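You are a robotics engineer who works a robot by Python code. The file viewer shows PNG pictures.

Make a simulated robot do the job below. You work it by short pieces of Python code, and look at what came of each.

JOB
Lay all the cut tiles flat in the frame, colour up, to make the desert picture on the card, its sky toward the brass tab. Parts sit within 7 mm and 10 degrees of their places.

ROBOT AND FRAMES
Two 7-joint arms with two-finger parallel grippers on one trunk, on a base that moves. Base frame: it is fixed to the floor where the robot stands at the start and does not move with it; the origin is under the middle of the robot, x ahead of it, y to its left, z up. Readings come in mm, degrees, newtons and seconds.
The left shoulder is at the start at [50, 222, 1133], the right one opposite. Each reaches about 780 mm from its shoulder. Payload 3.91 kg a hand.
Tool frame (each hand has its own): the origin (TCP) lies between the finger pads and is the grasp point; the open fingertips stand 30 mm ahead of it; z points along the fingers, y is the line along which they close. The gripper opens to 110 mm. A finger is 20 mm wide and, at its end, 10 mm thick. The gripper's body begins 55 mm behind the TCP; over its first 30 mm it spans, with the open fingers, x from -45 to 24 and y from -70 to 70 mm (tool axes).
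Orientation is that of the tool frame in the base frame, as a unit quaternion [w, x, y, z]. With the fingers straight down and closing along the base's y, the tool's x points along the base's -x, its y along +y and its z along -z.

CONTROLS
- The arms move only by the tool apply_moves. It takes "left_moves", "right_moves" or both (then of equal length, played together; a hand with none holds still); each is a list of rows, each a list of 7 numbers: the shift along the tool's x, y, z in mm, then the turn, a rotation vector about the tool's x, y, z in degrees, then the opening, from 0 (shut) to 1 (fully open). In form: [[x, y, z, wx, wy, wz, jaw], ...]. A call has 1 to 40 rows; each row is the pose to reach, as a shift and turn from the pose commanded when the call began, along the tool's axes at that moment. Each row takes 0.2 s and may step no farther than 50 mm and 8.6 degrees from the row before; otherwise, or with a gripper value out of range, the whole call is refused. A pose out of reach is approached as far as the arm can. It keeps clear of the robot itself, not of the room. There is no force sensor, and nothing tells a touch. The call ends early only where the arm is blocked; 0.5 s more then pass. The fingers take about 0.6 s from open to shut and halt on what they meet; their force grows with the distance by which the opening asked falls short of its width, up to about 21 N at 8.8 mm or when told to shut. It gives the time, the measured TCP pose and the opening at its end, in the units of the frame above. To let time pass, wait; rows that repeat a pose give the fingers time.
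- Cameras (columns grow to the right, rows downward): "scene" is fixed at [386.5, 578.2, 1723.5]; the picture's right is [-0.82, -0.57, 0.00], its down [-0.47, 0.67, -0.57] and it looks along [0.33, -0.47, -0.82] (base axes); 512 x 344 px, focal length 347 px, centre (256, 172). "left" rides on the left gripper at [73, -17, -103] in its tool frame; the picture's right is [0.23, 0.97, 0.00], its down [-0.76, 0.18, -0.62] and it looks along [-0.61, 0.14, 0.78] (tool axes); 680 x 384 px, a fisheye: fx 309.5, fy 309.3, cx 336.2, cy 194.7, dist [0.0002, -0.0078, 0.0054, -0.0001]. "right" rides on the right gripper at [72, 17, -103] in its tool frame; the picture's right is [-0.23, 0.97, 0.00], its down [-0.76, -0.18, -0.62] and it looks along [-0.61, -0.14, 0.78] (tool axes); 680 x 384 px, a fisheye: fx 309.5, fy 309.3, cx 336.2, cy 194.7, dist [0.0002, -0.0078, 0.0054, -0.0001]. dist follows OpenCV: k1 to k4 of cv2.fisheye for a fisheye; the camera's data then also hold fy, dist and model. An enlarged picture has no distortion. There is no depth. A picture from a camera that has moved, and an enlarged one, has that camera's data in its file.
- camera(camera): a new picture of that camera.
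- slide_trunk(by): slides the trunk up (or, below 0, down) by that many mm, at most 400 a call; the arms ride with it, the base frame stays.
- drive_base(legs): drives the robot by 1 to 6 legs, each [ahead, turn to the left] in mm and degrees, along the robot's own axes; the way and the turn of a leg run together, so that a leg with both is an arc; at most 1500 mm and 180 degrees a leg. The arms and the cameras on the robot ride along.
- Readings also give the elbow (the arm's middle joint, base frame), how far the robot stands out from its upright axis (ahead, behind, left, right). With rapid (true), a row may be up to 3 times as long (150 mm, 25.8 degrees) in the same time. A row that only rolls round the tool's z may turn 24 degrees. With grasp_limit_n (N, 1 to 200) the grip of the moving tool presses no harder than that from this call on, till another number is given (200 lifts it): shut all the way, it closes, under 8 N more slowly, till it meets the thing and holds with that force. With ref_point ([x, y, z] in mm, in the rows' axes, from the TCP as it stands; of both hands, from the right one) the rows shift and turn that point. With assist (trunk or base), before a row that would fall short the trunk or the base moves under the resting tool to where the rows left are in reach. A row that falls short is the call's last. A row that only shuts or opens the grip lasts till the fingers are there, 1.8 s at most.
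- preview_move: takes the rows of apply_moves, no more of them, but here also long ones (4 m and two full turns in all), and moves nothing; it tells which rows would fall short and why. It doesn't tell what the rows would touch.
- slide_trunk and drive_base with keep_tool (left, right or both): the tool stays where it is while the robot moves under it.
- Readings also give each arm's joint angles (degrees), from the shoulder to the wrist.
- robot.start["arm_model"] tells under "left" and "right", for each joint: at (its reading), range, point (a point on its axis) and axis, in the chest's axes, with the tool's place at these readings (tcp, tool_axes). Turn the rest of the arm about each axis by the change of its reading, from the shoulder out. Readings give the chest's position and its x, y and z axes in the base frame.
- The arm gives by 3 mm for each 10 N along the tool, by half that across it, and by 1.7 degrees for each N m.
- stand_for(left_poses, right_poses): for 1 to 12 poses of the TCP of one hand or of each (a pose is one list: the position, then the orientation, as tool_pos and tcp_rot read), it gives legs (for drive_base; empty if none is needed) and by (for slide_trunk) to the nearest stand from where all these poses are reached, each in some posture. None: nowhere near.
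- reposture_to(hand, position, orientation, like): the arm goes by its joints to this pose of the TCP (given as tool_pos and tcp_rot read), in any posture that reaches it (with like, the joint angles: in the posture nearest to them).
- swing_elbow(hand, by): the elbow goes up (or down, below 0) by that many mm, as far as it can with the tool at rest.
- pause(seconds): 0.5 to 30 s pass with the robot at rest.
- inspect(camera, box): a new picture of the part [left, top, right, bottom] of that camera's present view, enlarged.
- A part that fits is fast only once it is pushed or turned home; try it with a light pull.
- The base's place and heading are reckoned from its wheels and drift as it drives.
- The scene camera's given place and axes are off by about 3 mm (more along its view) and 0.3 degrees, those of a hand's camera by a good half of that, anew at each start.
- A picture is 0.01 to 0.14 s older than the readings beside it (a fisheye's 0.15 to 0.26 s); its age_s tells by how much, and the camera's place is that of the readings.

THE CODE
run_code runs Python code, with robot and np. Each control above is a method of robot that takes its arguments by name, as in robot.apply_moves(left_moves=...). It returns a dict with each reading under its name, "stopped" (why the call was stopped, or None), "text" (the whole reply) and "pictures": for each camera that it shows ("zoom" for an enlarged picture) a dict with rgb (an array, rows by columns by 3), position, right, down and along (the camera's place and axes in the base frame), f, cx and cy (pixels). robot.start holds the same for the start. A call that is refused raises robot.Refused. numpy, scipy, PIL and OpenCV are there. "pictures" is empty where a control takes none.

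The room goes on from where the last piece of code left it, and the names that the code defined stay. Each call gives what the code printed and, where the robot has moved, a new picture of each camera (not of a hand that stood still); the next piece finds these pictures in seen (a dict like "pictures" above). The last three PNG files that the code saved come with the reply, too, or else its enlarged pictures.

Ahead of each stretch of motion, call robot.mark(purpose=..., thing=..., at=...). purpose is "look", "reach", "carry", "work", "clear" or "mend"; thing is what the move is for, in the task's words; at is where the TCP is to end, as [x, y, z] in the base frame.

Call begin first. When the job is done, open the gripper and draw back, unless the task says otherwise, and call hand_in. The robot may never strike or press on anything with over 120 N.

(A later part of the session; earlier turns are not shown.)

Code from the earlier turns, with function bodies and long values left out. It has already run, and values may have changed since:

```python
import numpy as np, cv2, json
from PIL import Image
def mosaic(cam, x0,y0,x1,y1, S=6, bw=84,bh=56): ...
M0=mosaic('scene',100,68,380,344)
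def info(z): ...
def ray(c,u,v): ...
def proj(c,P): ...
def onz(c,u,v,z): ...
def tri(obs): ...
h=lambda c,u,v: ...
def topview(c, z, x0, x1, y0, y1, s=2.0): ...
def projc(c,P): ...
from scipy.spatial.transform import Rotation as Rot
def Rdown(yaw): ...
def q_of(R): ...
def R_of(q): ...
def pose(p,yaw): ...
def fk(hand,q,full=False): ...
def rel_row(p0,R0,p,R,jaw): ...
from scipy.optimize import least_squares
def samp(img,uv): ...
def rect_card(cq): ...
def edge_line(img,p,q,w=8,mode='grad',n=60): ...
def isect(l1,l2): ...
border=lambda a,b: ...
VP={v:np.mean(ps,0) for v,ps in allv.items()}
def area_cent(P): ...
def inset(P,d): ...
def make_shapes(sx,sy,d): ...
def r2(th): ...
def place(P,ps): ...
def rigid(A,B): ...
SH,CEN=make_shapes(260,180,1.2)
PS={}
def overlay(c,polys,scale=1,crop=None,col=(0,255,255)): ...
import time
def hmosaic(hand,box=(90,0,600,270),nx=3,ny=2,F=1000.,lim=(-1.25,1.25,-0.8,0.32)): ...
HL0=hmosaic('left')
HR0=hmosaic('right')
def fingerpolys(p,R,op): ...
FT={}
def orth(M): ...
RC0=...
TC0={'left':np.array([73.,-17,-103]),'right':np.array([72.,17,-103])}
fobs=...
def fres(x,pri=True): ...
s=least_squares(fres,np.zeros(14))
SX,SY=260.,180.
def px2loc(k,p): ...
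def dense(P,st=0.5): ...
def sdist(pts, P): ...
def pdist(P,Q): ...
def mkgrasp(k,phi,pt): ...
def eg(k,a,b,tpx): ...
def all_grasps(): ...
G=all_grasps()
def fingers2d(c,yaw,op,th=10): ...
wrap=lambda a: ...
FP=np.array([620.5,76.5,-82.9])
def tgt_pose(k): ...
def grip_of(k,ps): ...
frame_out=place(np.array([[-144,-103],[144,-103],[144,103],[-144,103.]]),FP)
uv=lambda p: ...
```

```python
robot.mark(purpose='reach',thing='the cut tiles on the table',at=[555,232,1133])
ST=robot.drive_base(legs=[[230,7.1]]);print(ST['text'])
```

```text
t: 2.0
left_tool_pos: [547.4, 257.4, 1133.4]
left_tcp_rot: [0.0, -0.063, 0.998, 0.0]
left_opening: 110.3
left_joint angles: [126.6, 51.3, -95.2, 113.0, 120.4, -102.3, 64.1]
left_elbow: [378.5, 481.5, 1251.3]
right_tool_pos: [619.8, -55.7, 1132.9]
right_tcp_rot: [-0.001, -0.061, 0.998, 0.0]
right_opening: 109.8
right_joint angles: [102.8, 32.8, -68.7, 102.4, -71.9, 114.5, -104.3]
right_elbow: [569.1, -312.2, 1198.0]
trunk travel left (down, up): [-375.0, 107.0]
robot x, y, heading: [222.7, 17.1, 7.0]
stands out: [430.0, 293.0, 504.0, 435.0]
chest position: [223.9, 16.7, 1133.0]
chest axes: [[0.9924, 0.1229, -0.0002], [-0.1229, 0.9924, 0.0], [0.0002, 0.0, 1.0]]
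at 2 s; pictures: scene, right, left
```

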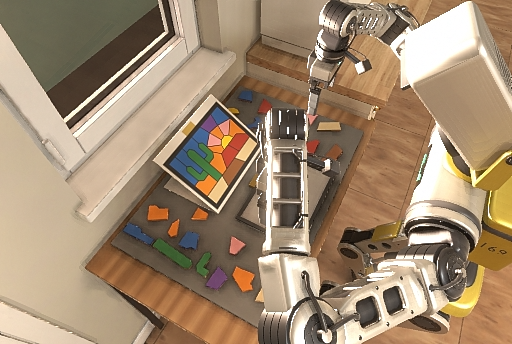

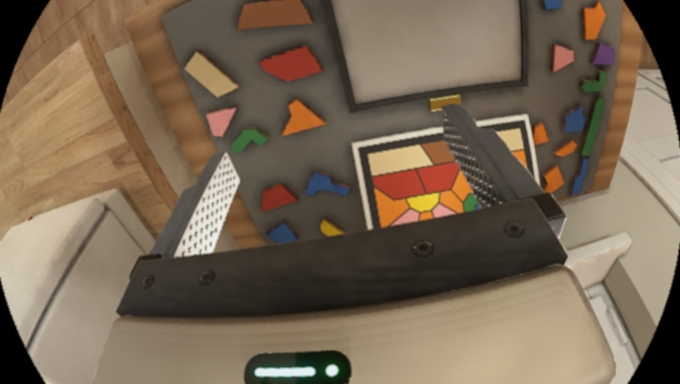

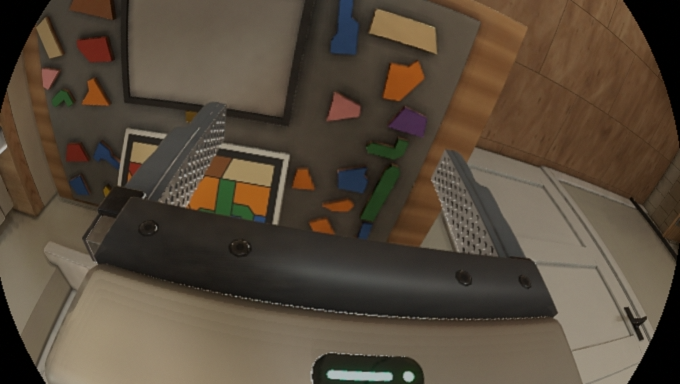

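```python
lib=r'''
from scipy.ndimage import gaussian_filter1d
from scipy.sparse import lil_matrix
import copy
_shc={}
def shapes(sh):
    key=tuple(np.round(sh,9))
    if key not in _shc:
        if len(_shc)>60:_shc.clear()
        S_,C_=make_shapes(*sh)
        _shc[key]=(S_,C_)
    return _shc[key]
def ex(v): return Rot.from_rotvec(np.radians(v)).as_matrix()
def Rz(a): return ex([0,0,a])
PIV=np.array([620.,76,0])
def rd2w(Q,st,p,R):
    o=Q['odo:'+st];M=Rz(o[2]);return M@(p-PIV)+PIV+np.array([o[0],o[1],0]),M@R
def w2rd(Q,st,p,R):
    o=Q['odo:'+st];M=Rz(-o[2]);return M@(p-PIV-np.array([o[0],o[1],0]))+PIV,M@R
def toolpose(Q,S):
    d=Q['S:'+S['id']]
    return rd2w(Q,S['st'],S['p']+d[:3],ex(d[3:])@S['R'])
def mount(Q,hn):
    m=Q['mt:'+hn];return TC0[hn]+m[:3],ex(m[3:])@RC0[hn]
def campose(Q,S):
    if S['hand']=='scene':
        d=Q['S:'+S['id']];return S['p']+d[:3],ex(d[3:])@S['R']
    p,R=toolpose(Q,S);t,M=mount(Q,S['hand']);return p+R@t,R@M
def campic(Q,S):
    p,R=campose(Q,S);c=dict(S['pic']);c.update(position=p,right=R[:,0],down=R[:,1],along=R[:,2]);return c
FLIP=np.diag([-1.,1,-1])
def inst_pose(Q,key,S=None):
    # pose of the tile's top face (origin, axes) in the world
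    v=Q[key]
    if key[0]=='H':
        p,R=toolpose(Q,S);return p+R@v[:3],R@FLIP@ex([v[4],v[5],0])@Rz(v[3])
    z=Q['zm'][0]+Q['thk'][0]+(Q['frd'][3] if key[0]=='I' else 0)
    return np.array([v[0],v[1],z]),Rz(v[2])
def tname(key): return key.split(':')[1]
def rect(w,h): return np.array([[-w/2,-h/2],[w/2,-h/2],[w/2,h/2],[-w/2,h/2]])
def rings(Q,key,S=None):
    if key=='fr':
        Wi,Hi,bar,dff,dft=Q['frd'];zm=Q['zm'][0]
        I=place(rect(Wi,Hi),Q['fr']);O=place(rect(Wi+2*bar,Hi+2*bar),Q['fr'])
        f=lambda P,z:np.c_[P,np.full(4,z)]
        return dict(it=f(I,zm+dft),ib=f(I,zm+dff),ot=f(O,zm+dft))
    P=shapes(Q['shape'])[0][tname(key)];p,R=inst_pose(Q,key,S)
    top=P@R[:,:2].T+p
    return dict(top=top,band=top-R[:,2]*Q['thk'][1],bot=top-R[:,2]*Q['thk'][0])
def prisms(Q,S):
    out=[]
    for key in S['inst']:
        r=rings(Q,key,S)
        if key=='fr':
            for i in range(4):
                out.append((key,np.array([r['it'][i],r['it'][(i+1)%4],r['ot'][(i+1)%4],r['ot'][i]])[:,:2],Q['zm'][0],r['it'][0,2]))
        else: out.append((key,r['top'][:,:2],r['bot'][:,2].mean(),r['top'][:,2].mean()))
    return out
CARD=np.array([[756.,242,807],[793.5,-57,807],[989,-32,947],[953,267,946]])
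def blockmask(Q,S):
    c=campic(Q,S);m=np.zeros(c['rgb'].shape[:2],np.uint8)
    def fill(P):
        z=(P-c['position'])@c['along']
        if z.min()<5:return
        cv2.fillConvexPoly(m,cv2.convexHull(np.int32(np.clip(projc(c,P),-2e4,2e4))),1)
    def box(xs,ys,zs): return np.array([[x,y,z] for x in xs for y in ys for z in zs],float)
    fill(CARD+ (CARD-CARD.mean(0))*0.04)
    if S['hand']!='scene':
        p,R=toolpose(Q,S);h=S['op']/2
        for sg in(-1,1):
            fill(box((-10.7,10.7),(sg*(h-0.7),sg*(h+11)),(30.5,-60))@R.T+p)
            fill(box((-11.5,11.5),(sg*(h+2),sg*(h+17)),(5,-60))@R.T+p)
        for y0 in range(-75,75,15): fill(box((-24,25),(y0,y0+15),(-53.5,-75))@R.T+p)
        m[~c['valid']]=1
        m[np.cumsum(0*m,0)>0]=1
    m[:6]=1;m[-6:]=1;m[:,:6]=1;m[:,-6:]=1
    return cv2.dilate(m,np.ones((5,5),np.uint8))
def hidden(P,cam,PR,skip,mg):
    h=np.zeros(len(P),bool);d=cam-P
    for key,poly,z0,z1 in PR:
        if key==skip:continue
        if z1<=P[:,2].min()+0.3:continue
        cen=poly.mean(0);rad=np.linalg.norm(poly-cen,axis=1).max()+mg
        for z in np.linspace(max(z0,P[:,2].min()+0.3),z1,4):
            q=(P+d*((z-P[:,2])/d[:,2])[:,None])[:,:2]
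            n=(np.linalg.norm(q-cen,axis=1)<rad)&(z>P[:,2])
            if n.any(): h[n]|=sdist(q[n],poly)<mg
    return h
def measure(Q,S,w=1.5,step=2.5,keys=None,levels=None):
    c=campic(Q,S);cam=c['position'];img=S['pic']['rgb']
    if 'imf' not in S: S['imf']=cv2.GaussianBlur(img,(0,0),0.8)
    img=S['imf']
    M=blockmask(Q,S);PR=prisms(Q,S);obs=[o for o in S.get('obs',[]) if keys is not None and o[0] not in keys]
    H_,W_=M.shape
    for key in (keys or S['inst']):
        r=rings(Q,key,S);ref=r['it' if key=='fr' else 'top'];n=len(ref);sg=np.sign(area_cent(ref[:,:2])[0])
        if key!='fr' and np.linalg.norm(ref.mean(0)-cam)>S.get('maxd',1e9):continue
        for i in range(n):
            e=ref[(i+1)%n]-ref[i];Ln=np.linalg.norm(e);e=e/Ln;no=sg*np.array([e[1],-e[0],0])
            v=cam-(ref[i]+e*Ln/2);fc=(no@v)/v[2]
            if key=='fr':
                lv=(['it'] if fc>-0.02 else (['it','ib'] if fc<-0.3 else ['ib']))+(['ot'] if fc<-0.02 or fc>0.3 else [])
            else:
                lv=['top'] if fc<0.02 else (['band'] if tname(key)!='brown' and fc>0.12 else [])+(['bot'] if key[0]!='I' or fc>0.12 else [])
            for L in lv:
                if levels and L not in levels:continue
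                A,B=r[L][i],r[L][(i+1)%n]
                st=step*(2 if key=='fr' else 1)
                t=np.linspace(2,Ln-2,max(2,int((Ln-4)/st)+1))/Ln
                P=A+t[:,None]*(B-A);z=(P-cam)@c['along']
                P=P[z>40]
                if not len(P):continue
                u=projc(c,P);ut=projc(c,P+e)-u;un=projc(c,P+no)-u
                tn=ut/np.linalg.norm(ut,axis=1)[:,None];nn=np.c_[tn[:,1],-tn[:,0]];k=(un*nn).sum(1);nn*=np.sign(k)[:,None];k=np.abs(k)
                ok=k>0.8
                ww=np.maximum(w*k,2.5)
                for sgn in(-1,0,1):
                    q=u+nn*(sgn*np.minimum(ww+2,1.0*k+2))[:,None]
                    ins=(q[:,0]>0)&(q[:,0]<W_-1)&(q[:,1]>0)&(q[:,1]<H_-1);ok&=ins
                    qi=np.int32(np.where(ins[:,None],q,0));ok&=M[qi[:,1],qi[:,0]]==0
                if ok.sum()<1:continue
                P,u,tn,nn,k,ww=P[ok],u[ok],tn[ok],nn[ok],k[ok],ww[ok]
                ok=~hidden(P,cam,PR,key,0.7)
                if key!='fr' and L!='top':
                    d=cam-P;q=(P+d*((ref[:,2].mean()-P[:,2])/d[:,2])[:,None])[:,:2];ok&=sdist(q,ref[:,:2])>-0.02
                if key=='fr' and L=='ib':
                    d=cam-P;q=(P+d*((ref[0,2]-P[:,2])/d[:,2])[:,None])[:,:2];ok&=sdist(q,ref[:,:2])<0
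                if ok.sum()<1:continue
                P,u,tn,nn,k,ww=P[ok],u[ok],tn[ok],nn[ok],k[ok],ww[ok]
                Wm=float(np.ceil(ww.max()))+6;s=np.arange(-Wm,Wm+.01,0.5)
                pr=sum(samp(img,u[:,None]+s[None,:,None]*nn[:,None]+(tn*(k*j)[:,None])[:,None]).astype(np.float32) for j in(-0.7,-0.35,0,0.35,0.7))/5
                g=gaussian_filter1d(pr,1.5,axis=1,order=1)*2
                if key=='fr':
                    lum=g.mean(2)
                    if L=='ib' or (L=='it' and fc>-0.02): sig=-lum
                    elif L=='ot' and fc<0: sig=lum
                    else: sig=np.abs(lum)
                    thr=1.0
                else:
                    Pin=P+np.array([0,0,ref[:,2].mean()-P[:,2].mean()])-no*(2.0+w)
                    ci=np.median(samp(img,projc(c,Pin)[None])[0].astype(float),0);ci/=np.linalg.norm(ci)+1e-6
                    if L=='top':
                        co=samp(img,(u+nn*(ww+1)[:,None])[None])[0].astype(float) if key[0]!='I' else samp(img,(u+nn*(0.8*k+1)[:,None])[None])[0].astype(float)
                        cI=samp(img,projc(c,Pin)[None])[0].astype(float)
                        pv=co-cI;pv/=np.linalg.norm(pv,axis=1)[:,None]+1e-6
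                        sig=(g*pv[:,None]).sum(2);thr=1.5
                    elif L=='band':
                        pv=TERRA-ci*(TERRA@ci);pv/=np.linalg.norm(pv);sig=g@pv;thr=0.5
                    else:
                        pv=TERRA-GREY*(TERRA@GREY);pv/=np.linalg.norm(pv);sig=-(g@pv);thr=0.6
                wsig=sig*np.exp(-0.5*(s[None]/(1.3*ww[:,None]))**2)*(np.abs(s[None])<=ww[:,None])
                j=np.clip(wsig.argmax(1),2,len(s)-3);ii=np.arange(len(j))
                for _ in range(2):
                    j=np.clip(j+np.argmax(np.stack([sig[ii,j-1],sig[ii,j],sig[ii,j+1]]),0)-1,2,len(s)-3)
                a,b,d=sig[ii,j-1],sig[ii,j],sig[ii,j+1]
                ok=(b>thr)&(b>=a)&(b>=d)
                off=s[j]+0.25*(a-d)/np.minimum(a-2*b+d,-1e-6)
                if ok.sum()<1:continue
                m=(u+nn*off[:,None])[ok]
                sig_mm=np.hypot(0.12,0.55/k[ok])*np.sqrt(max(1,ok.sum()/4))*{'top':1,'band':1.3,'bot':2,'it':1,'ib':1.2,'ot':1.5}[L]
                xy=(m-[c['cx'],c['cy']])/c['f']
                flip=np.sign(tn[0,1]*nn[0,0]-tn[0,0]*nn[0,1])
                obs.append((key,L,i,np.c_[xy,np.ones(len(xy))],flip*c['f']/k[ok],sig_mm))
    S['obs']=obs;pack(S)
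TERRA=np.array([0.83,0.48,0.28]);TERRA/=np.linalg.norm(TERRA)
GREY=np.array([0.64,0.58,0.50]);GREY/=np.linalg.norm(GREY)
def pack(S):
    o=S['obs']
    if not o: S['pk']=None;return
    S['pk']=(np.concatenate([np.full(len(x[3]),j) for j,x in enumerate(o)]),np.concatenate([x[3] for x in o]),np.concatenate([x[4] for x in o]),np.concatenate([x[5] for x in o]))
def shot_res(Q,S,raw=False):
    if S['pk'] is None:return np.zeros(0)
    p,R=campose(Q,S);rg={};A=[];B=[]
    for key,L,i,*_ in S['obs']:
        if key not in rg: rg[key]=rings(Q,key,S)
        r=rg[key][L];A.append(r[i]);B.append(r[(i+1)%len(r)])
    A=(np.array(A)-p)@R;B=(np.array(B)-p)@R
    l=np.cross(B,A);l/=np.hypot(l[:,0],l[:,1])[:,None]
    j,X,k,sg=S['pk'];d=(l[j]*X).sum(1)*k
    return d if raw else d/sg
def deps(S):
    d={'shape','thk','zm','frd','S:'+S['id']}|{o[0] for o in S['obs']}
    if S['hand']!='scene': d|={'mt:'+S['hand'],'odo:'+S['st']}
    return d
def solve(Q,shots,free,pri,it=5,extra=None):
    free=[k for k in free];off=np.cumsum([0]+[len(Q[k]) for k in free]);N=off[-1]
    for _ in range(it):
        Hs=np.zeros((N,N));b=np.zeros(N)
        blocks=[((lambda Q,S=S:shot_res(Q,S)),deps(S),True,S['pk'][3]*0+S.get('rob',0.25)/S['pk'][3]) for S in shots if S['pk'] is not None]+([(extra[0],extra[1],False,None)] if extra else [])
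        for fn,dp,rb,sc in blocks:
            r0=fn(Q);cols=[];J=[]
            for ki,k in enumerate(free):
                if k not in dp:continue
                for j in range(len(Q[k])):
                    v=Q[k][j];Q[k][j]=v+1e-3;J.append((fn(Q)-r0)/1e-3);Q[k][j]=v;cols.append(off[ki]+j)
            if not cols:continue
            J=np.array(J).T;wt=1/(1+(r0/(2*sc))**2) if rb else np.ones(len(r0))
            Hs[np.ix_(cols,cols)]+=J.T@(J*wt[:,None]);b[cols]+=J.T@(wt*r0)
        for ki,k in enumerate(free):
            mu,sg=pri(k);ix=np.arange(off[ki],off[ki+1]);sg=np.asarray(sg,float)
            Hs[ix,ix]+=1/sg**2;b[ix]+=(Q[k]-mu)/sg**2
        dx=-np.linalg.solve(Hs,b)
        for ki,k in enumerate(free):Q[k]+=dx[off[ki]:off[ki+1]]
        if np.abs(dx).max()<0.01:break
    sd=np.sqrt(np.diag(np.linalg.inv(Hs)))
    return {k:sd[off[i]:off[i+1]] for i,k in enumerate(free)}
def show(Q,S,name,crop=None,scale=1,extra=[],pts=True):
    c=campic(Q,S);pl=[]
    for key in S['inst']:
        r=rings(Q,key,S)
        if ((r['it' if key=='fr' else 'top']-c['position'])@c['along']).min()<20 and key!='fr':continue
        pl+=[(r[L],0,(0,255,255) if key[0]!='H' else (255,255,255)) for L in (('it',) if key=='fr' else ('top',))]
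    im=overlay(c,pl+list(extra),scale)
    if pts and S.get('pk') is not None:
        d=shot_res(Q,S,True);u=S['pk'][1][:,:2]*c['f']+[c['cx'],c['cy']]
        for q,e in zip(u,d): cv2.circle(im,tuple(np.int32((q*scale-0.5)*16)),24,(0,255,0) if abs(e)<0.4 else (255,0,255),-1,cv2.LINE_AA,4)
    if crop: im=im[int(crop[1]*scale):int(crop[3]*scale),int(crop[0]*scale):int(crop[2]*scale)]
    Image.fromarray(im).save(name)
def stats(Q,S):
    d=shot_res(Q,S,True);Ls=np.array([S['obs'][j][1] for j in S['pk'][0]])
    return S['id']+' '+' '.join('%s n%d %.2f/%.2f'%(L,(Ls==L).sum(),np.median(d[Ls==L]),1.48*np.median(np.abs(d[Ls==L]))) for L in sorted(set(Ls)))
'''
open('lib.py','w').write(lib);exec(lib)
HL1=hmosaic('left',box=(40,0,640,250));HR1=hmosaic('right',box=(100,0,640,250))
Q={'shape':np.array([260,180,1.1]),'thk':np.array([8.,2.]),'zm':np.array([807.]),'fr':FP.copy(),'frd':np.array([262.,183,12,3,12]),
 'mt:left':s.x[0:6].copy(),'mt:right':s.x[6:12].copy(),'odo:A':np.zeros(3),'odo:0':np.zeros(3)}
for k in PS:Q['M:'+k]=PS[k].copy()
SHOTS={}
def mkshot(id,hn,pic,rd,st,inst):
    S=dict(id=id,hand=hn,pic=pic,st=st,inst=list(inst))
    Rc=orth(np.c_[pic['right'],pic['down'],pic['along']])
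    if hn=='scene': S['p']=np.array(pic['position'],float);S['R']=Rc
    else:
        S['p']=np.array(rd[hn+'_tool_pos'],float);R1=R_of(rd[hn+'_tcp_rot']);R2=Rc@RC0[hn].T
        S['R']=orth(R1+R2);S['op']=rd[hn+'_opening'];S['pc']=np.array(pic['position'])-S['R']@TC0[hn];S['p1']=S['p'].copy();S['dR']=Rot.from_matrix(R1.T@R2).as_rotvec(degrees=True)
    Q['S:'+id]=np.zeros(6);SHOTS[id]=S;return S
INST=['fr']+['M:'+k for k in PS]
mkshot('sc','scene',M0,None,'A',INST);mkshot('l0','left',HL0,robot.start,'0',INST);mkshot('r0','right',HR0,robot.start,'0',INST)
mkshot('l1','left',HL1,ST,'A',INST);mkshot('r1','right',HR1,ST,'A',INST)
for i in('l0','r0','l1','r1'):S=SHOTS[i];print(i,S['R'].T@(S['pc']-S['p']),S['dR'])
show(Q,SHOTS['l1'],'a.png',(300,0,2100,1000),pts=False);show(Q,SHOTS['r1'],'b.png',(500,0,2300,1000),pts=False)
```

```text
l0 [ 0.57452699  1.48453767 -0.20232268] [-0.01261883  0.0726147   0.11537764]
r0 [ 0.82321614  0.69249766 -1.18505035] [-0.00628825  0.02199958  0.02080567]
l1 [-0.99767076 -0.06916848 -0.75532792] [-0.00930872 -0.08579228  0.17548146]
r1 [ 0.33856527  0.17591416 -0.13117835] [ 0.07055681 -0.10630819 -0.15793504]
at 2 s; pictures: a.png, b.png
```

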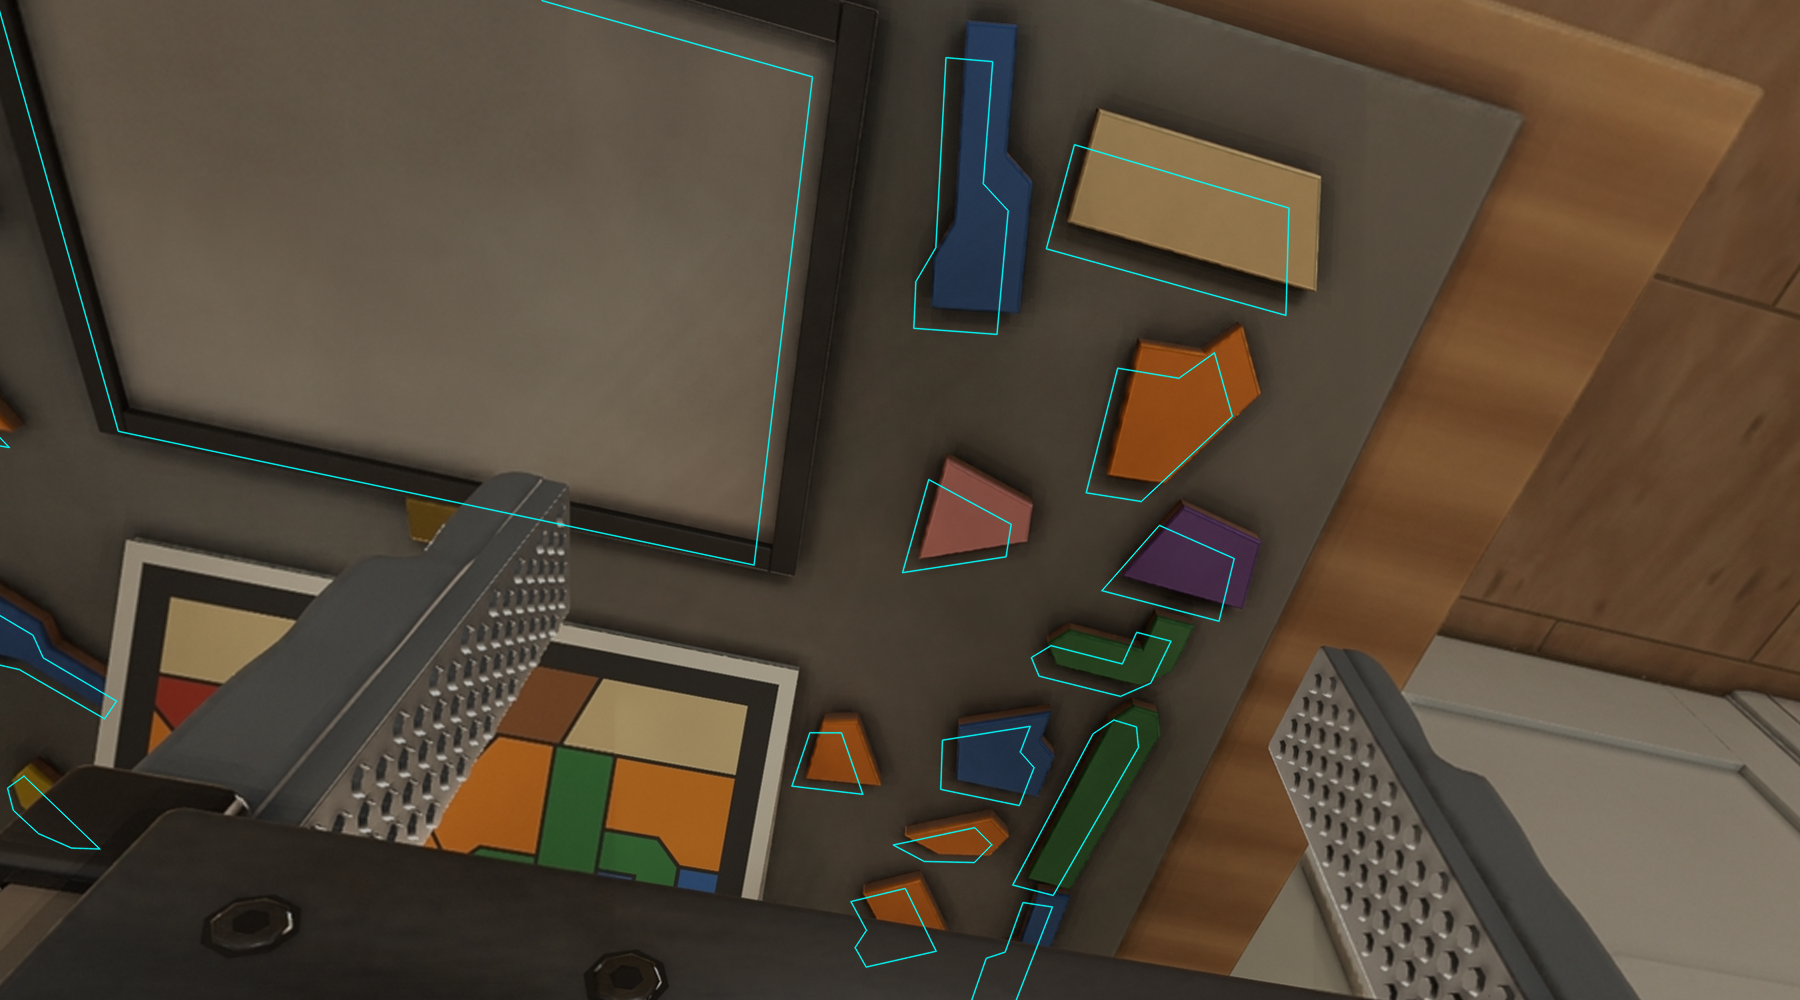

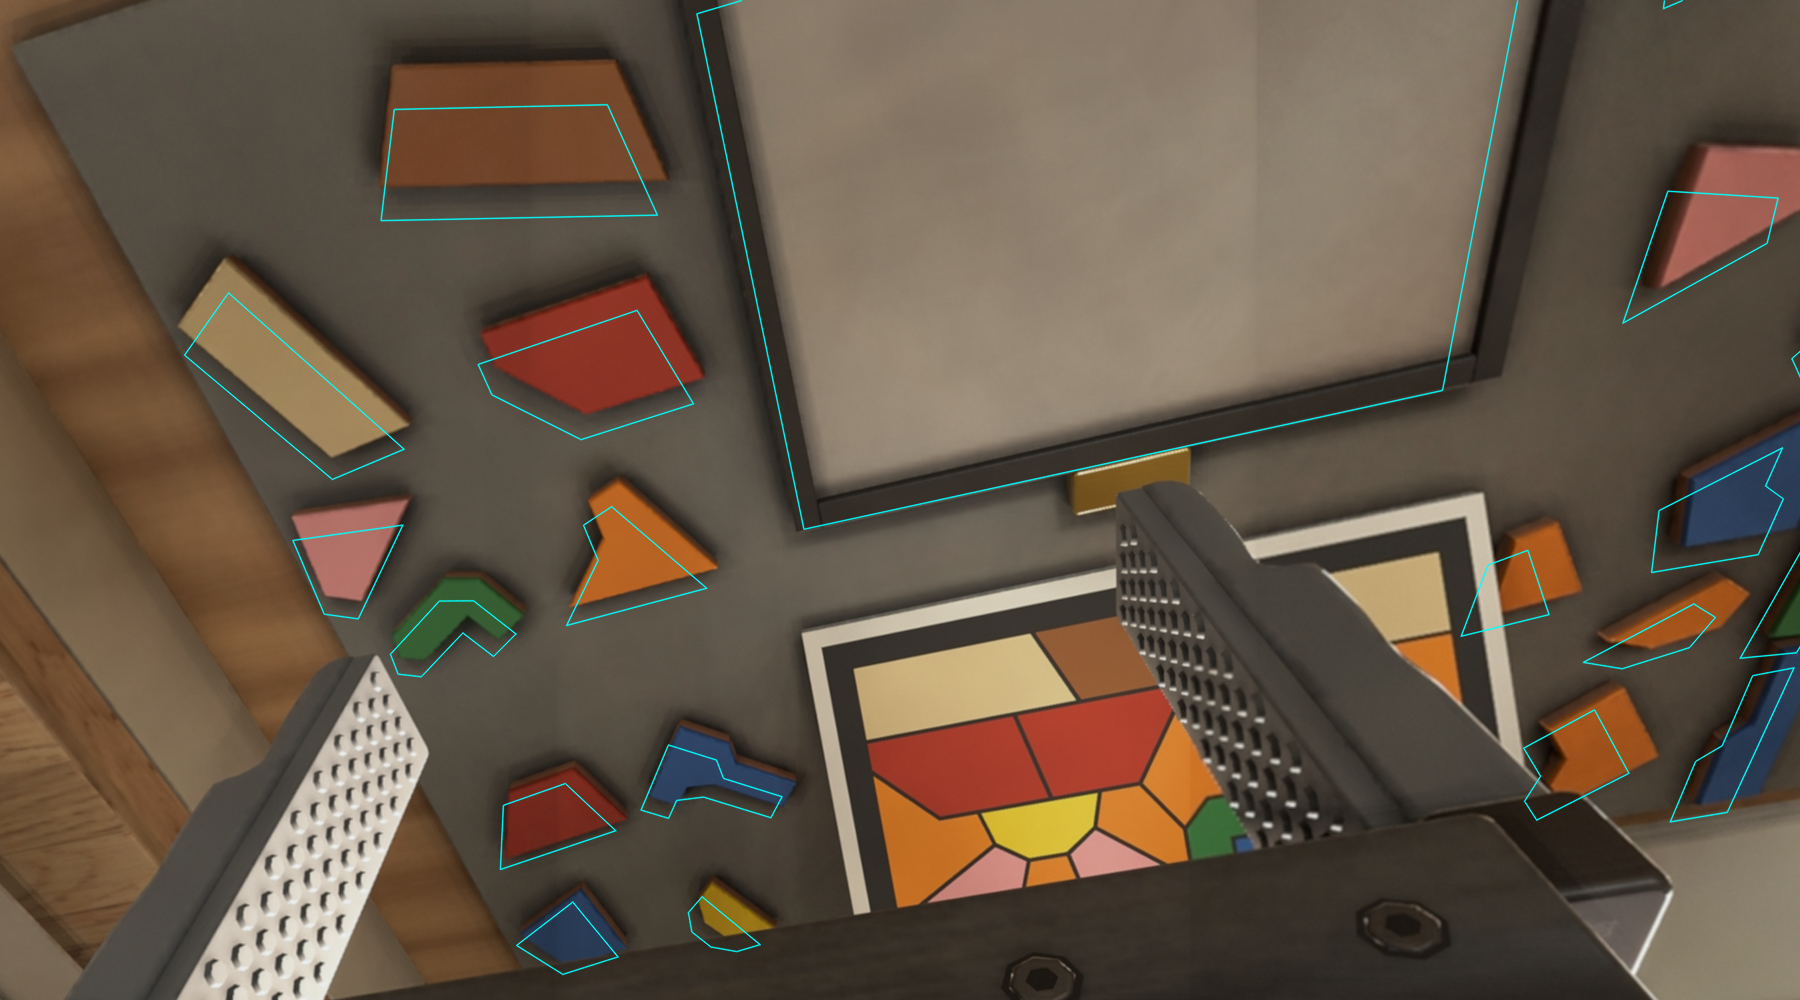

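```python
lib2=r'''
def chroma(a): a=a.astype(np.float32)+2;return (a/a.sum(-1,keepdims=True))[...,:2]
def coarse_tile(Q,S,key,rng=15,angs=(0,),s=2.0,M=None):
    c=campic(Q,S);p,R=inst_pose(Q,key,S);P=shapes(Q['shape'])[0][tname(key)]
    rad=np.linalg.norm(P,axis=1).max()+4+rng;n=int(rad*s)
    g=(np.arange(2*n+1)-n)/s;X,Y=np.meshgrid(g,g);Wp=p+X[...,None]*R[:,0]+Y[...,None]*R[:,1]
    u=(projc(c,Wp)-0.5).astype(np.float32)
    im=cv2.remap(c['rgb'],u[...,0],u[...,1],cv2.INTER_LINEAR)
    if M is None:M=blockmask(Q,S)
    vis=1-cv2.remap(M,u[...,0],u[...,1],cv2.INTER_NEAREST,borderValue=1).astype(np.float32)
    d=np.linalg.norm(chroma(im)-REFC[tname(key)],axis=2);mem=(2/(1+np.exp((d-REFT[tname(key)])/0.008))-1)*vis
    best=(-1e9,);m=n-int(rng*s)
    for a in angs:
        T=np.zeros((2*m+1,2*m+1),np.uint8);cv2.fillPoly(T,[np.int32((P@r2(a).T*s+m)*16)],1,8,4)
        k=np.ones((int(5*s)|1,)*2,np.uint8);ker=(cv2.dilate(T,k).astype(np.float32)-T)*-1+(T-cv2.erode(T,k))
        sc=cv2.matchTemplate(mem.astype(np.float32),ker.astype(np.float32),cv2.TM_CCORR)/np.abs(ker).sum()
        i,j=np.unravel_index(sc.argmax(),sc.shape)
        if sc[i,j]>best[0]:best=(sc[i,j],(j-(n-m))/s,(i-(n-m))/s,a)
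    sc,dx,dy,a=best
    return sc,p+dx*R[:,0]+dy*R[:,1],a,p
def coarse_shot(Q,S,rng=15,minsc=0.55):
    M=blockmask(Q,S);A=[];B=[]
    for key in S['inst']:
        if key=='fr' or key[0]=='H':continue
        sc,q,a,p=coarse_tile(Q,S,key,rng,s=1.5,M=M)
        if sc>minsc:A.append(p[:2]);B.append(q[:2])
    A=np.array(A);B=np.array(B);keep=np.ones(len(A),bool)
    for _ in range(3):
        T=rigid(A[keep],B[keep]) if keep.sum()>2 else np.r_[(B-A)[keep].mean(0),0]
        e=np.linalg.norm(place(A,T)-B,axis=1);keep=e<max(1.5,2*np.median(e))
    return T,e.round(1)
def T2odo(T): return np.r_[place(PIV[None,:2],T)[0]-PIV[:2],T[2]]
'''
exec(lib2)
REFC={};REFT={}
for k in PS:
    pt=place(G[k]['c'][None]*0.5,PS[k])[0]
    if k in('armL','armR','blue3'):pt=place(G[k]['c'][None],PS[k])[0]
    if k=='blue3':pt=place(px2loc(k,(600,150))[None],PS[k])[0]
    u=projc(M0,np.r_[pt,815]).astype(int);col=M0['rgb'][u[1]-3:u[1]+4,u[0]-3:u[0]+4].reshape(-1,3).mean(0);REFC[k]=chroma(col)
    REFT[k]=float(np.clip(0.55*np.linalg.norm(REFC[k]-[0.372,0.337]),0.03,0.1));print(k,col.round(),REFC[k].round(3),round(REFT[k],3),end='; ')
print()
Ts={}
for i in('l0','r0','l1','r1'):
    Ts[i],e=coarse_shot(Q,SHOTS[i]);print(i,T2odo(Ts[i]).round(2),e)
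```

```text
blue1 [ 67.  90. 123.] [0.242 0.322] 0.072; or1 [205. 103.  34.] [0.594 0.301] 0.1; or3 [219. 110.  36.] [0.595 0.302] 0.1; or4 [209. 103.  33.] [0.599 0.3  ] 0.1; blue4 [ 68.  89. 122.] [0.244 0.32 ] 0.071; trunk [ 73. 112.  59.] [0.299 0.458] 0.077; armL [ 66. 102.  52.] [0.299 0.462] 0.079; purple [104.  66. 101.] [0.383 0.246] 0.051; pink1 [230. 136. 116.] [0.475 0.282] 0.064; or2 [219. 111.  37.] [0.594 0.302] 0.1; sand2 [194. 152.  97.] [0.436 0.343] 0.036; blue2 [ 72.  97. 139.] [0.236 0.317] 0.076; or5 [209. 109.  39.] [0.582 0.306] 0.1; armR [ 62. 100.  54.] [0.289 0.459] 0.081; pink2 [205. 124. 110.] [0.465 0.284] 0.059; red2 [165.  60.  43.] [0.61  0.225] 0.1; sand1 [209. 169. 113.] [0.424 0.344] 0.03; brown [138.  83.  51.] [0.504 0.306] 0.075; red1 [142.  51.  36.] [0.613 0.226] 0.1; blue3 [ 62.  84. 121.] [0.233 0.317] 0.077; blue5 [ 55.  75. 107.] [0.234 0.317] 0.077; sun [201. 152.  33.] [0.518 0.393] 0.086; 
l0 [-6.24  2.34  0.  ] [0.]
<string>:29: RuntimeWarning: Mean of empty slice.
numpy/_core/_methods.py:144: RuntimeWarning: invalid value encountered in scalar divide
  ret = ret.dtype.type(ret / rcount)
Traceback (most recent call last):
  File "code18", line 46, in <module>
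    Ts[i],e=coarse_shot(Q,SHOTS[i]);print(i,T2odo(Ts[i]).round(2),e)
            ~~~~~~~~~~~^^^^^^^^^^^^
  File "code10", line 20, in place
    def place(P,ps): return P@r2(ps[2]).T+np.array(ps[:2])
                                 ~~^^^
IndexError: index 2 is out of bounds for axis 0 with size 2
at 2 s; pictures: none, as the robot has not moved
```

```python
lib2=lib2.replace("d=np.linalg.norm(chroma(im)-REFC[tname(key)],axis=2);mem=(2/(1+np.exp((d-REFT[tname(key)])/0.008))-1)*vis",
"dv=REFC[tname(key)]-MATC['scene'];Ld=np.linalg.norm(dv);dv=dv/Ld;ch=chroma(im)-MATC[S['hand']];t=ch@dv/Ld;pp=np.abs(ch@np.array([-dv[1],dv[0]]))/Ld;mem=(2*(t>0.55)*(t<1.9)*(pp<0.35*t+0.1)-1.)*vis")
exec(lib2)
MATC={}
for hn,i in(('scene','sc'),('left','l1'),('right','r1')):
    S=SHOTS[i];c=campic(Q,S);cs=[]
    for pt in([740,260,807],[600,310,807],[790,-100,807],[810,-170,807],[700,-170,807]):
        u=projc(c,np.array(pt,float)).astype(int)
        if 0<u[0]<c['rgb'].shape[1] and 0<u[1]<c['rgb'].shape[0]: cs.append(chroma(c['rgb'][u[1]-3:u[1]+4,u[0]-3:u[0]+4].reshape(-1,3).mean(0)))
    MATC[hn]=np.median(cs,0);print(hn,np.round(cs,3).tolist())
for i in('l0','r0','l1','r1'):
    Ts[i],e=coarse_shot(Q,SHOTS[i]);print(i,T2odo(Ts[i]).round(2),e)
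```

```text
scene [[0.39500001072883606, 0.3330000042915344], [0.39100000262260437, 0.33500000834465027], [0.3799999952316284, 0.3370000123977661], [0.38100001215934753, 0.3370000123977661], [0.38100001215934753, 0.33500000834465027]]
left [[0.39100000262260437, 0.33500000834465027], [0.38499999046325684, 0.33899998664855957], [0.37299999594688416, 0.34200000762939453], [0.37599998712539673, 0.33899998664855957], [0.37599998712539673, 0.3400000035762787]]
right [[0.382999986410141, 0.3370000123977661], [0.3840000033378601, 0.3370000123977661], [0.3700000047683716, 0.33799999952316284], [0.3709999918937683, 0.3400000035762787], [0.3700000047683716, 0.33799999952316284]]
l0 [-9.09  2.99 -0.2 ] [2.5 3.9 2.4]
r0 [-9.04  5.    0.  ] [0.6 0.6]
l1 [-9.84  5.59  0.24] [0.9 1.4 0.8 3.5 0.9]
r1 [-11.57   5.64   0.05] [0.8 1.2 1.1 4.1 0.7 0.9 3.5]
at 2 s; pictures: none, as the robot has not moved
```

```python
sh=np.array([-10.3,5.5])
for k in INST: Q[k][:2]+=sh
Q['S:sc'][:2]=sh;Q['odo:0'][:]=[-1.3,1.5,0]
for i in('l0','r0','l1','r1'):
    S=SHOTS[i];S['p']=(S['p1']+S['pc'])/2
Q0=copy.deepcopy(Q)
def pri(k):
    if k=='shape':return np.array([260,180,1.1]),[2,2,0.5]
    if k=='thk':return np.array([8.,2.]),[2,1]
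    if k=='zm':return np.array([807.]),[5]
    if k=='frd':return np.array([262.,183,12,3,12]),[3,3,2,2,3]
    if k=='S:sc':return np.zeros(6),[8,8,8,.5,.5,.5]
    if k[:2]=='S:':return np.zeros(6),[.45,.45,.45,.08,.08,.08]
    if k[:3]=='mt:':return np.zeros(6),[1.6,1.6,1.6,.2,.2,.2]
    if k[:4]=='odo:':return np.zeros(3),[10,10,1]
    if k[0]=='H':return np.r_[Q[k][:4],0,0],[5,5,5,5,0.7,0.7]
    return Q[k].copy(),[5,5,5]
Q['fing']=np.array([0.5,-0.02])
_pri=pri
def pri(k): return (np.array([0.6,0]),[0.4,0.03]) if k=='fing' else _pri(k)
def fing_res(Q):
    r=[]
    for hn,c,(a,s_,op),uv_ in fobs:
        t,R=mount(Q,hn)
        P=R.T@(np.array([a*(1+Q['fing'][1]),s_*(op/2+Q['fing'][0]),30])-t)
        r+=list((np.array([c['cx'],c['cy']])+c['f']*P[:2]/P[2]-uv_)/c['f']*P[2]/0.1)
    return np.array(r)
EXTRA=(fing_res,{'fing','mt:left','mt:right'})
t0=time.time()
AS=[SHOTS[i] for i in('sc','l0','r0','l1','r1')]
for w,lv in((3.5,('top','it','ib')),(2.0,('top','it','ib','bot')),(1.2,None),(0.8,None)):
    for S in AS: S['rob']=max(0.25,w/4);measure(Q,S,w,step=4,levels=lv)
    free=[k for k in Q if k!='odo:A' and not(w>3 and k in('shape','thk'))]
    sd=solve(Q,AS,free,pri,it=3,extra=EXTRA)
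    print(w,round(time.time()-t0),{k:Q[k].round(2).tolist() for k in('shape','thk','zm','frd','fr')})
for S in AS:print(stats(Q,S),Q['S:'+S['id']].round(2))
print({k:(Q[k].round(2).tolist(),sd[k].round(2).tolist()) for k in('mt:left','mt:right','odo:0','fing','zm','thk','frd','shape')})
show(Q,SHOTS['l1'],'a.png',(300,0,2100,1000));show(Q,SHOTS['r1'],'b.png',(500,0,2300,1000));show(Q,SHOTS['sc'],'c.png',(100,100,1500,1450))
```

```text
3.5 3 {'shape': [260.0, 180.0, 1.1], 'thk': [8.0, 2.0], 'zm': [816.63], 'frd': [258.25, 179.69, 12.0, 4.93, 9.32], 'fr': [607.15, 82.93, -82.61]}
2.0 6 {'shape': [260.38, 180.53, 0.87], 'thk': [9.29, 2.0], 'zm': [811.34], 'frd': [260.46, 181.31, 12.0, 7.42, 9.97], 'fr': [608.29, 82.86, -82.66]}
1.2 10 {'shape': [259.96, 180.25, 0.77], 'thk': [9.2, 2.61], 'zm': [811.21], 'frd': [260.71, 180.92, 12.53, 9.46, 9.75], 'fr': [608.36, 82.87, -82.73]}
0.8 15 {'shape': [259.92, 180.22, 0.77], 'thk': [9.17, 2.61], 'zm': [811.28], 'frd': [260.72, 180.78, 12.64, 9.44, 9.7], 'fr': [608.35, 82.89, -82.75]}
sc band n402 0.01/0.14 bot n438 -0.05/0.38 ib n56 0.11/0.30 it n79 -0.35/0.52 ot n78 -0.26/0.66 top n546 -0.02/0.16 [-5.76  3.87  2.69 -0.04  0.33  0.07]
l0 band n132 0.05/0.22 bot n157 -0.09/0.32 it n38 -0.02/0.37 ot n23 -0.40/0.62 top n185 -0.02/0.13 [-0.49 -0.34 -0.03  0.02 -0.    0.02]
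r0 band n190 0.03/0.27 bot n231 0.05/0.23 ib n22 0.07/0.10 it n70 -0.16/0.31 ot n31 -0.25/0.48 top n169 -0.01/0.14 [ 0.48  0.35 -0.08  0.01 -0.   -0.11]
l1 band n239 0.08/0.23 bot n257 0.01/0.40 ib n42 -0.03/0.13 it n70 -0.00/0.26 ot n26 0.25/0.37 top n354 0.01/0.16 [-0.5   0.21 -0.2   0.    0.   -0.04]
r1 band n304 0.00/0.19 bot n330 0.03/0.37 ib n68 0.15/0.24 it n47 -0.11/0.22 ot n62 0.68/1.01 top n353 0.02/0.14 [ 0.53 -0.23  0.26  0.08 -0.01 -0.05]
{'mt:left': ([-1.69, 0.15, 0.06, -0.07, -0.08, 0.14], [0.37, 0.2, 0.62, 0.05, 0.06, 0.05]), 'mt:right': ([0.95, 1.37, -1.24, 0.05, -0.07, -0.2], [0.37, 0.2, 0.63, 0.05, 0.06, 0.05]), 'odo:0': ([-3.52, 1.0, -0.11], [0.62, 0.54, 0.07]), 'fing': ([0.44, -0.03], [0.26, 0.01]), 'zm': ([811.28], [0.97]), 'thk': ([9.17, 2.61], [0.08, 0.06]), 'frd': ([260.72, 180.78, 12.64, 9.44, 9.7], [0.39, 0.29, 0.11, 0.17, 0.15]), 'shape': ([259.92, 180.22, 0.77], [0.46, 0.31, 0.03])}
at 2 s; pictures: a.png, b.png, c.png
```

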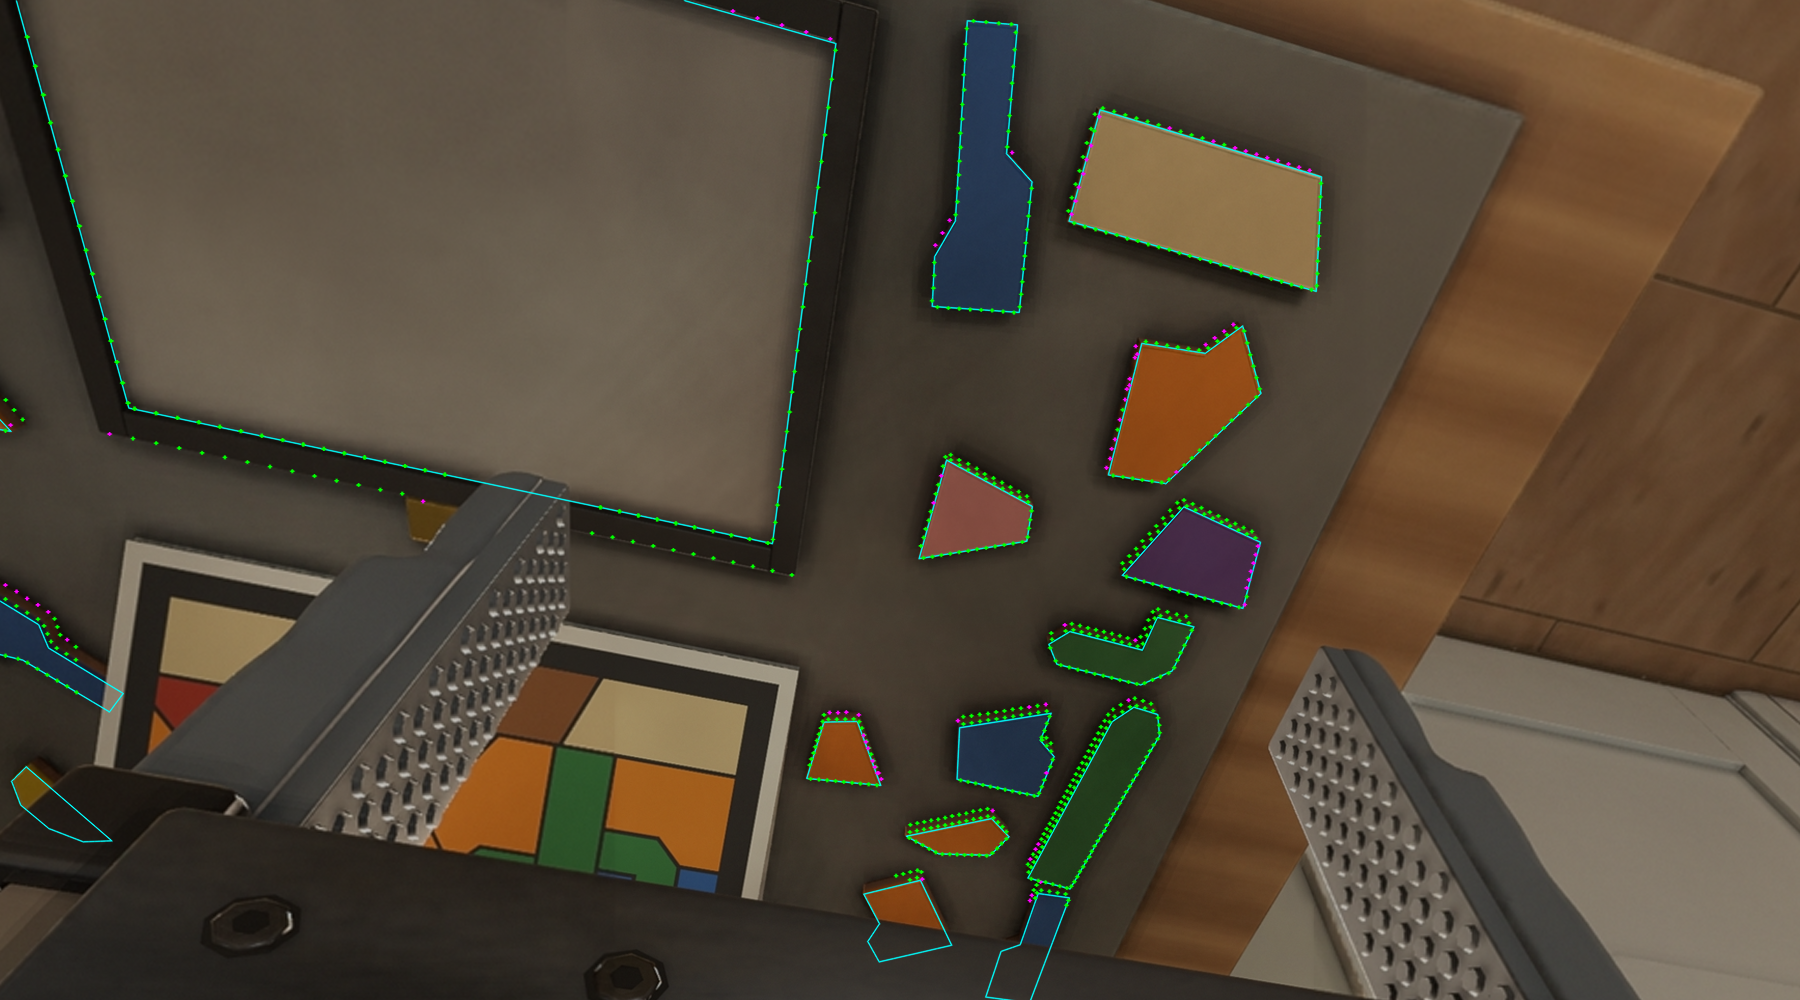

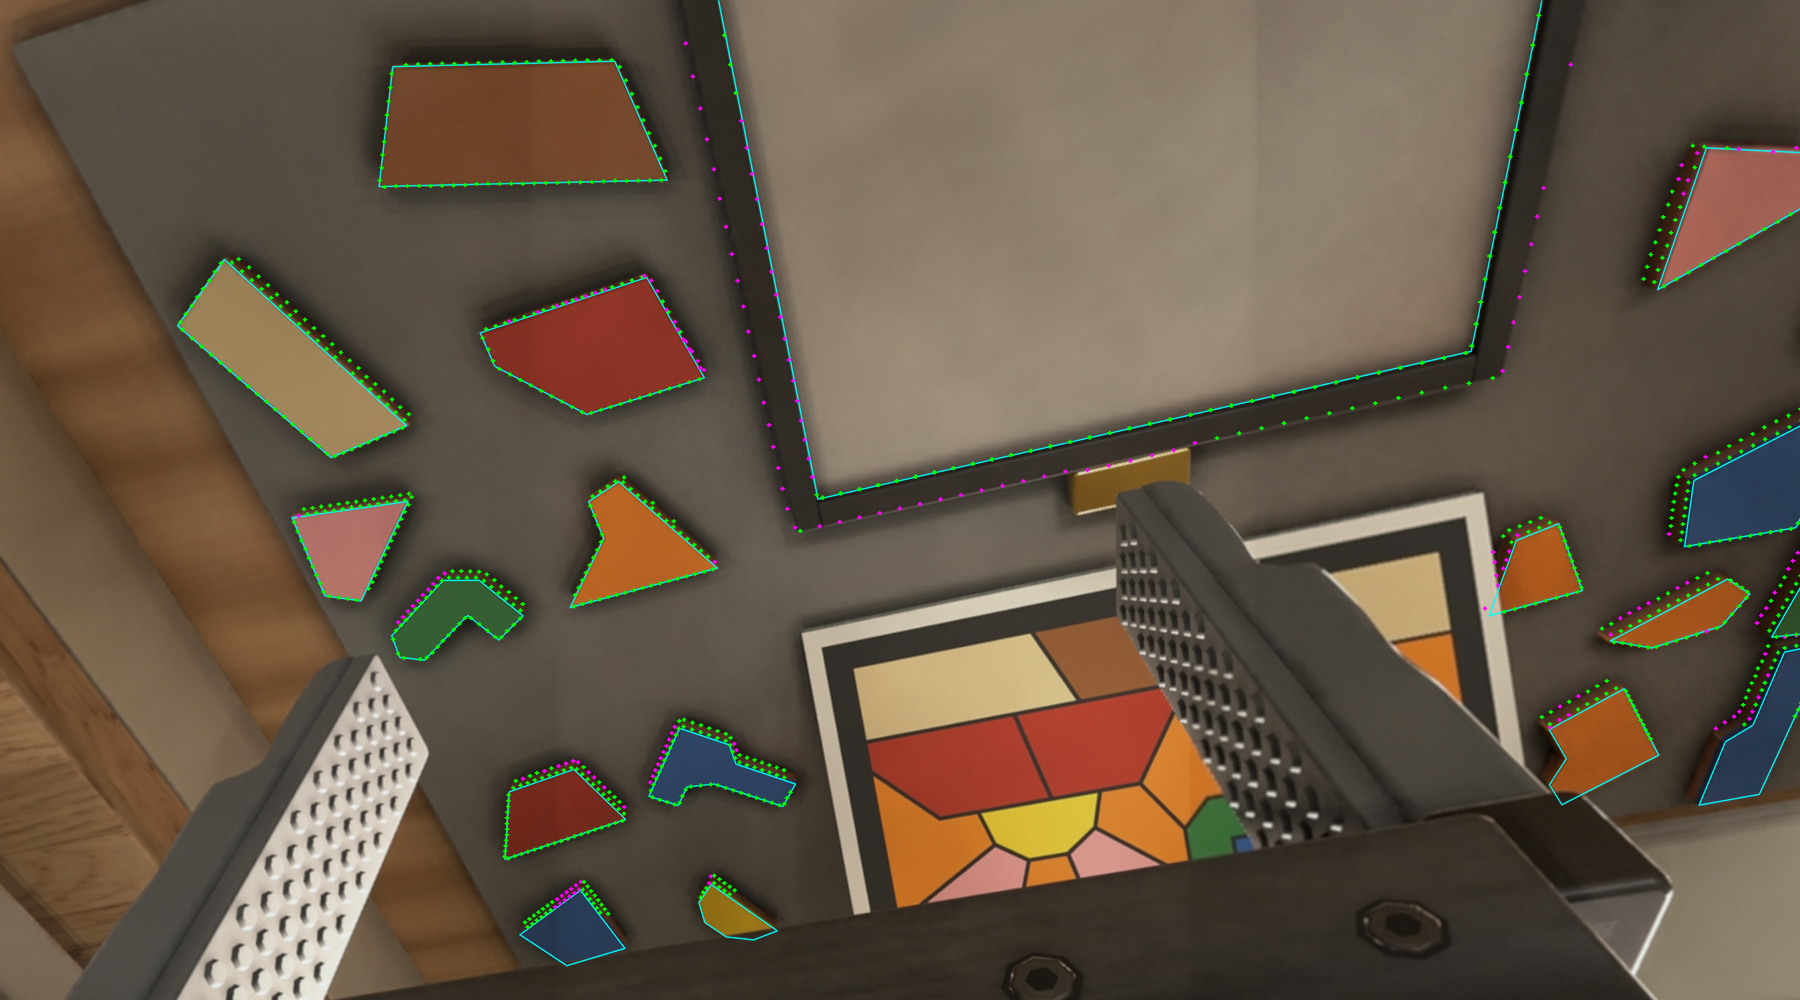

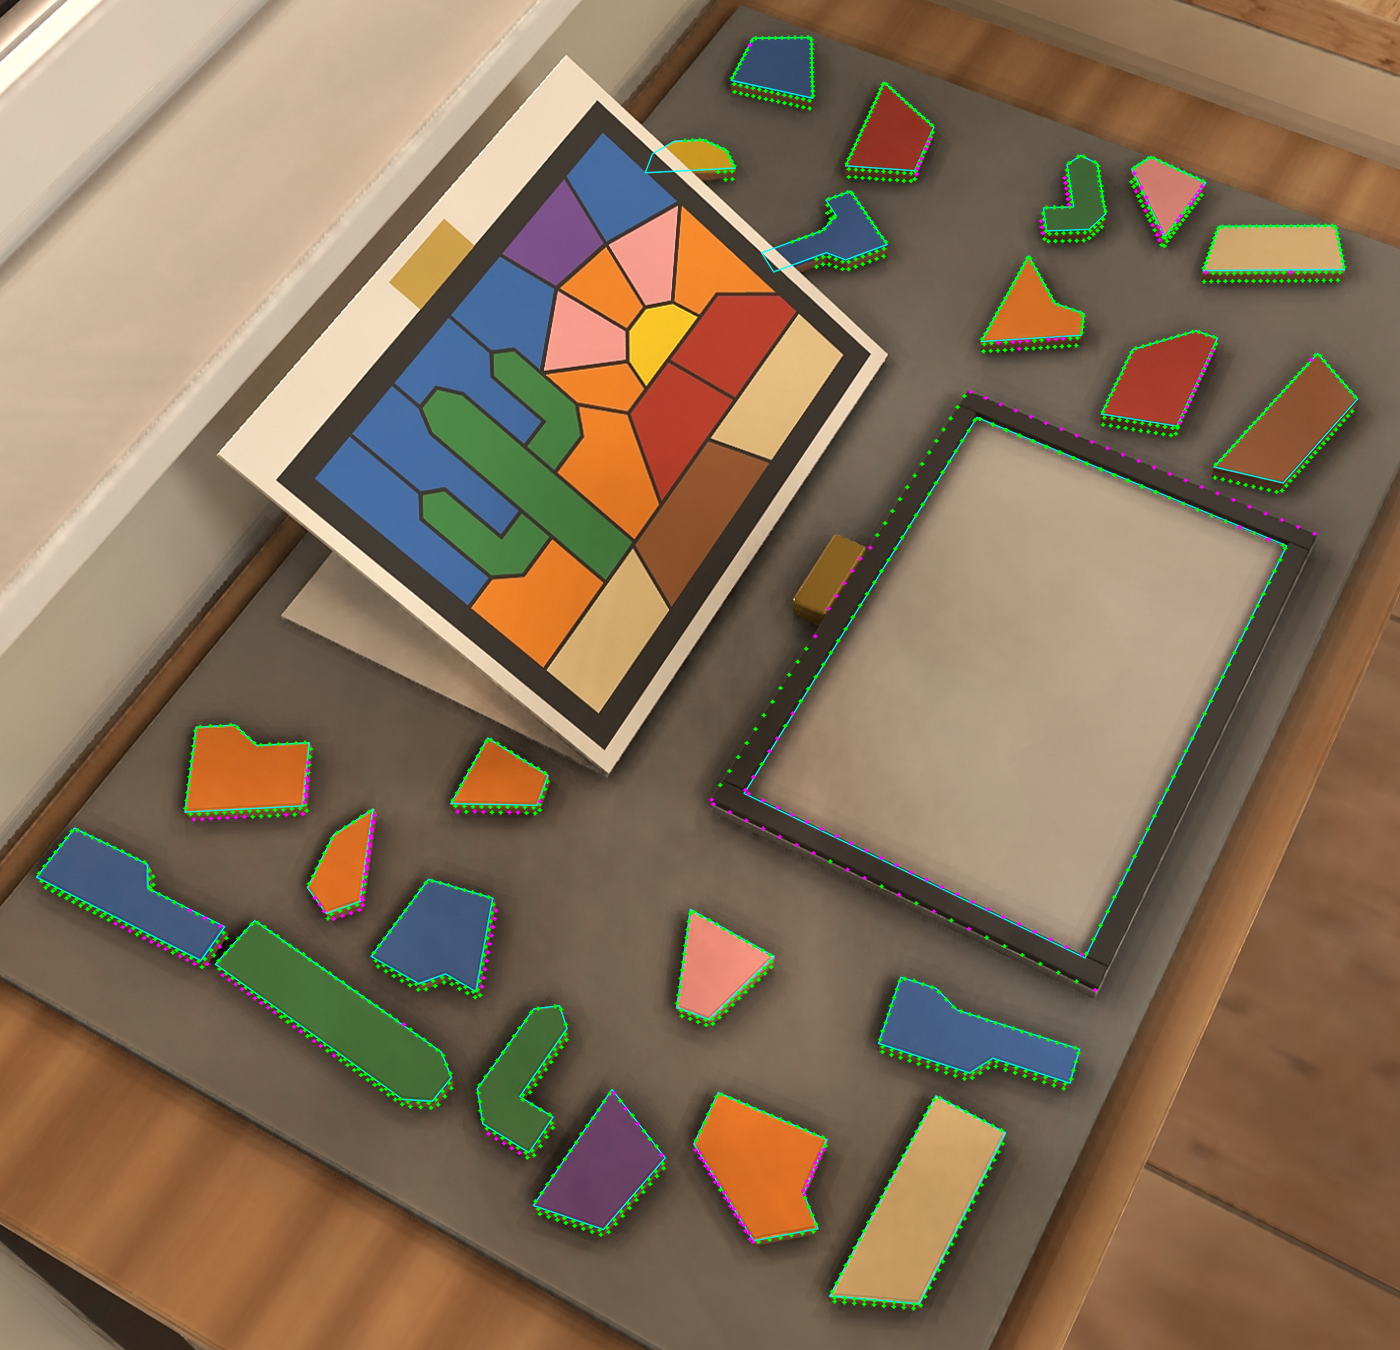

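```python
def crop3(Q,S,P,half=22,out=450,gam=0.6):
    c=campic(Q,S);u=projc(c,np.array(P,float));k=c['f']/((np.array(P)-c['position'])@c['along']);sc=out/(2*half*k)
    M=np.array([[sc,0,out/2-0.5-sc*(u[0]-0.5)],[0,sc,out/2-0.5-sc*(u[1]-0.5)]])
    im=cv2.warpAffine(c['rgb'],M,(out,out),flags=cv2.INTER_CUBIC)
    c2=dict(c);c2.update(rgb=(255*(im/255.)**gam).astype(np.uint8),f=c['f']*sc,cx=out/2+sc*(c['cx']-u[0]),cy=out/2+sc*(c['cy']-u[1]));return c2
cn=place(rect(266,186),Q['fr'])
CR={}
rows=[]
for ids in (('sc','l0','r0'),):
    pass
lay=[[('sc',0),('l0',0),('r0',0)],[('sc',1),('r0',1),('l0',1)],[('sc',2),('r0',2),('r1',2)],[('sc',3),('l0',3),('l1',3)]]
for row in lay:
    ims=[]
    for i,j in row:
        CR[i,j]=crop3(Q,SHOTS[i],np.r_[cn[j],820],out=400);ims.append(CR[i,j]['rgb'])
    rows.append(np.concatenate(ims,1))
Image.fromarray(np.concatenate(rows,0)).save('a.png')
```

```text
at 2 s; pictures: a.png
```

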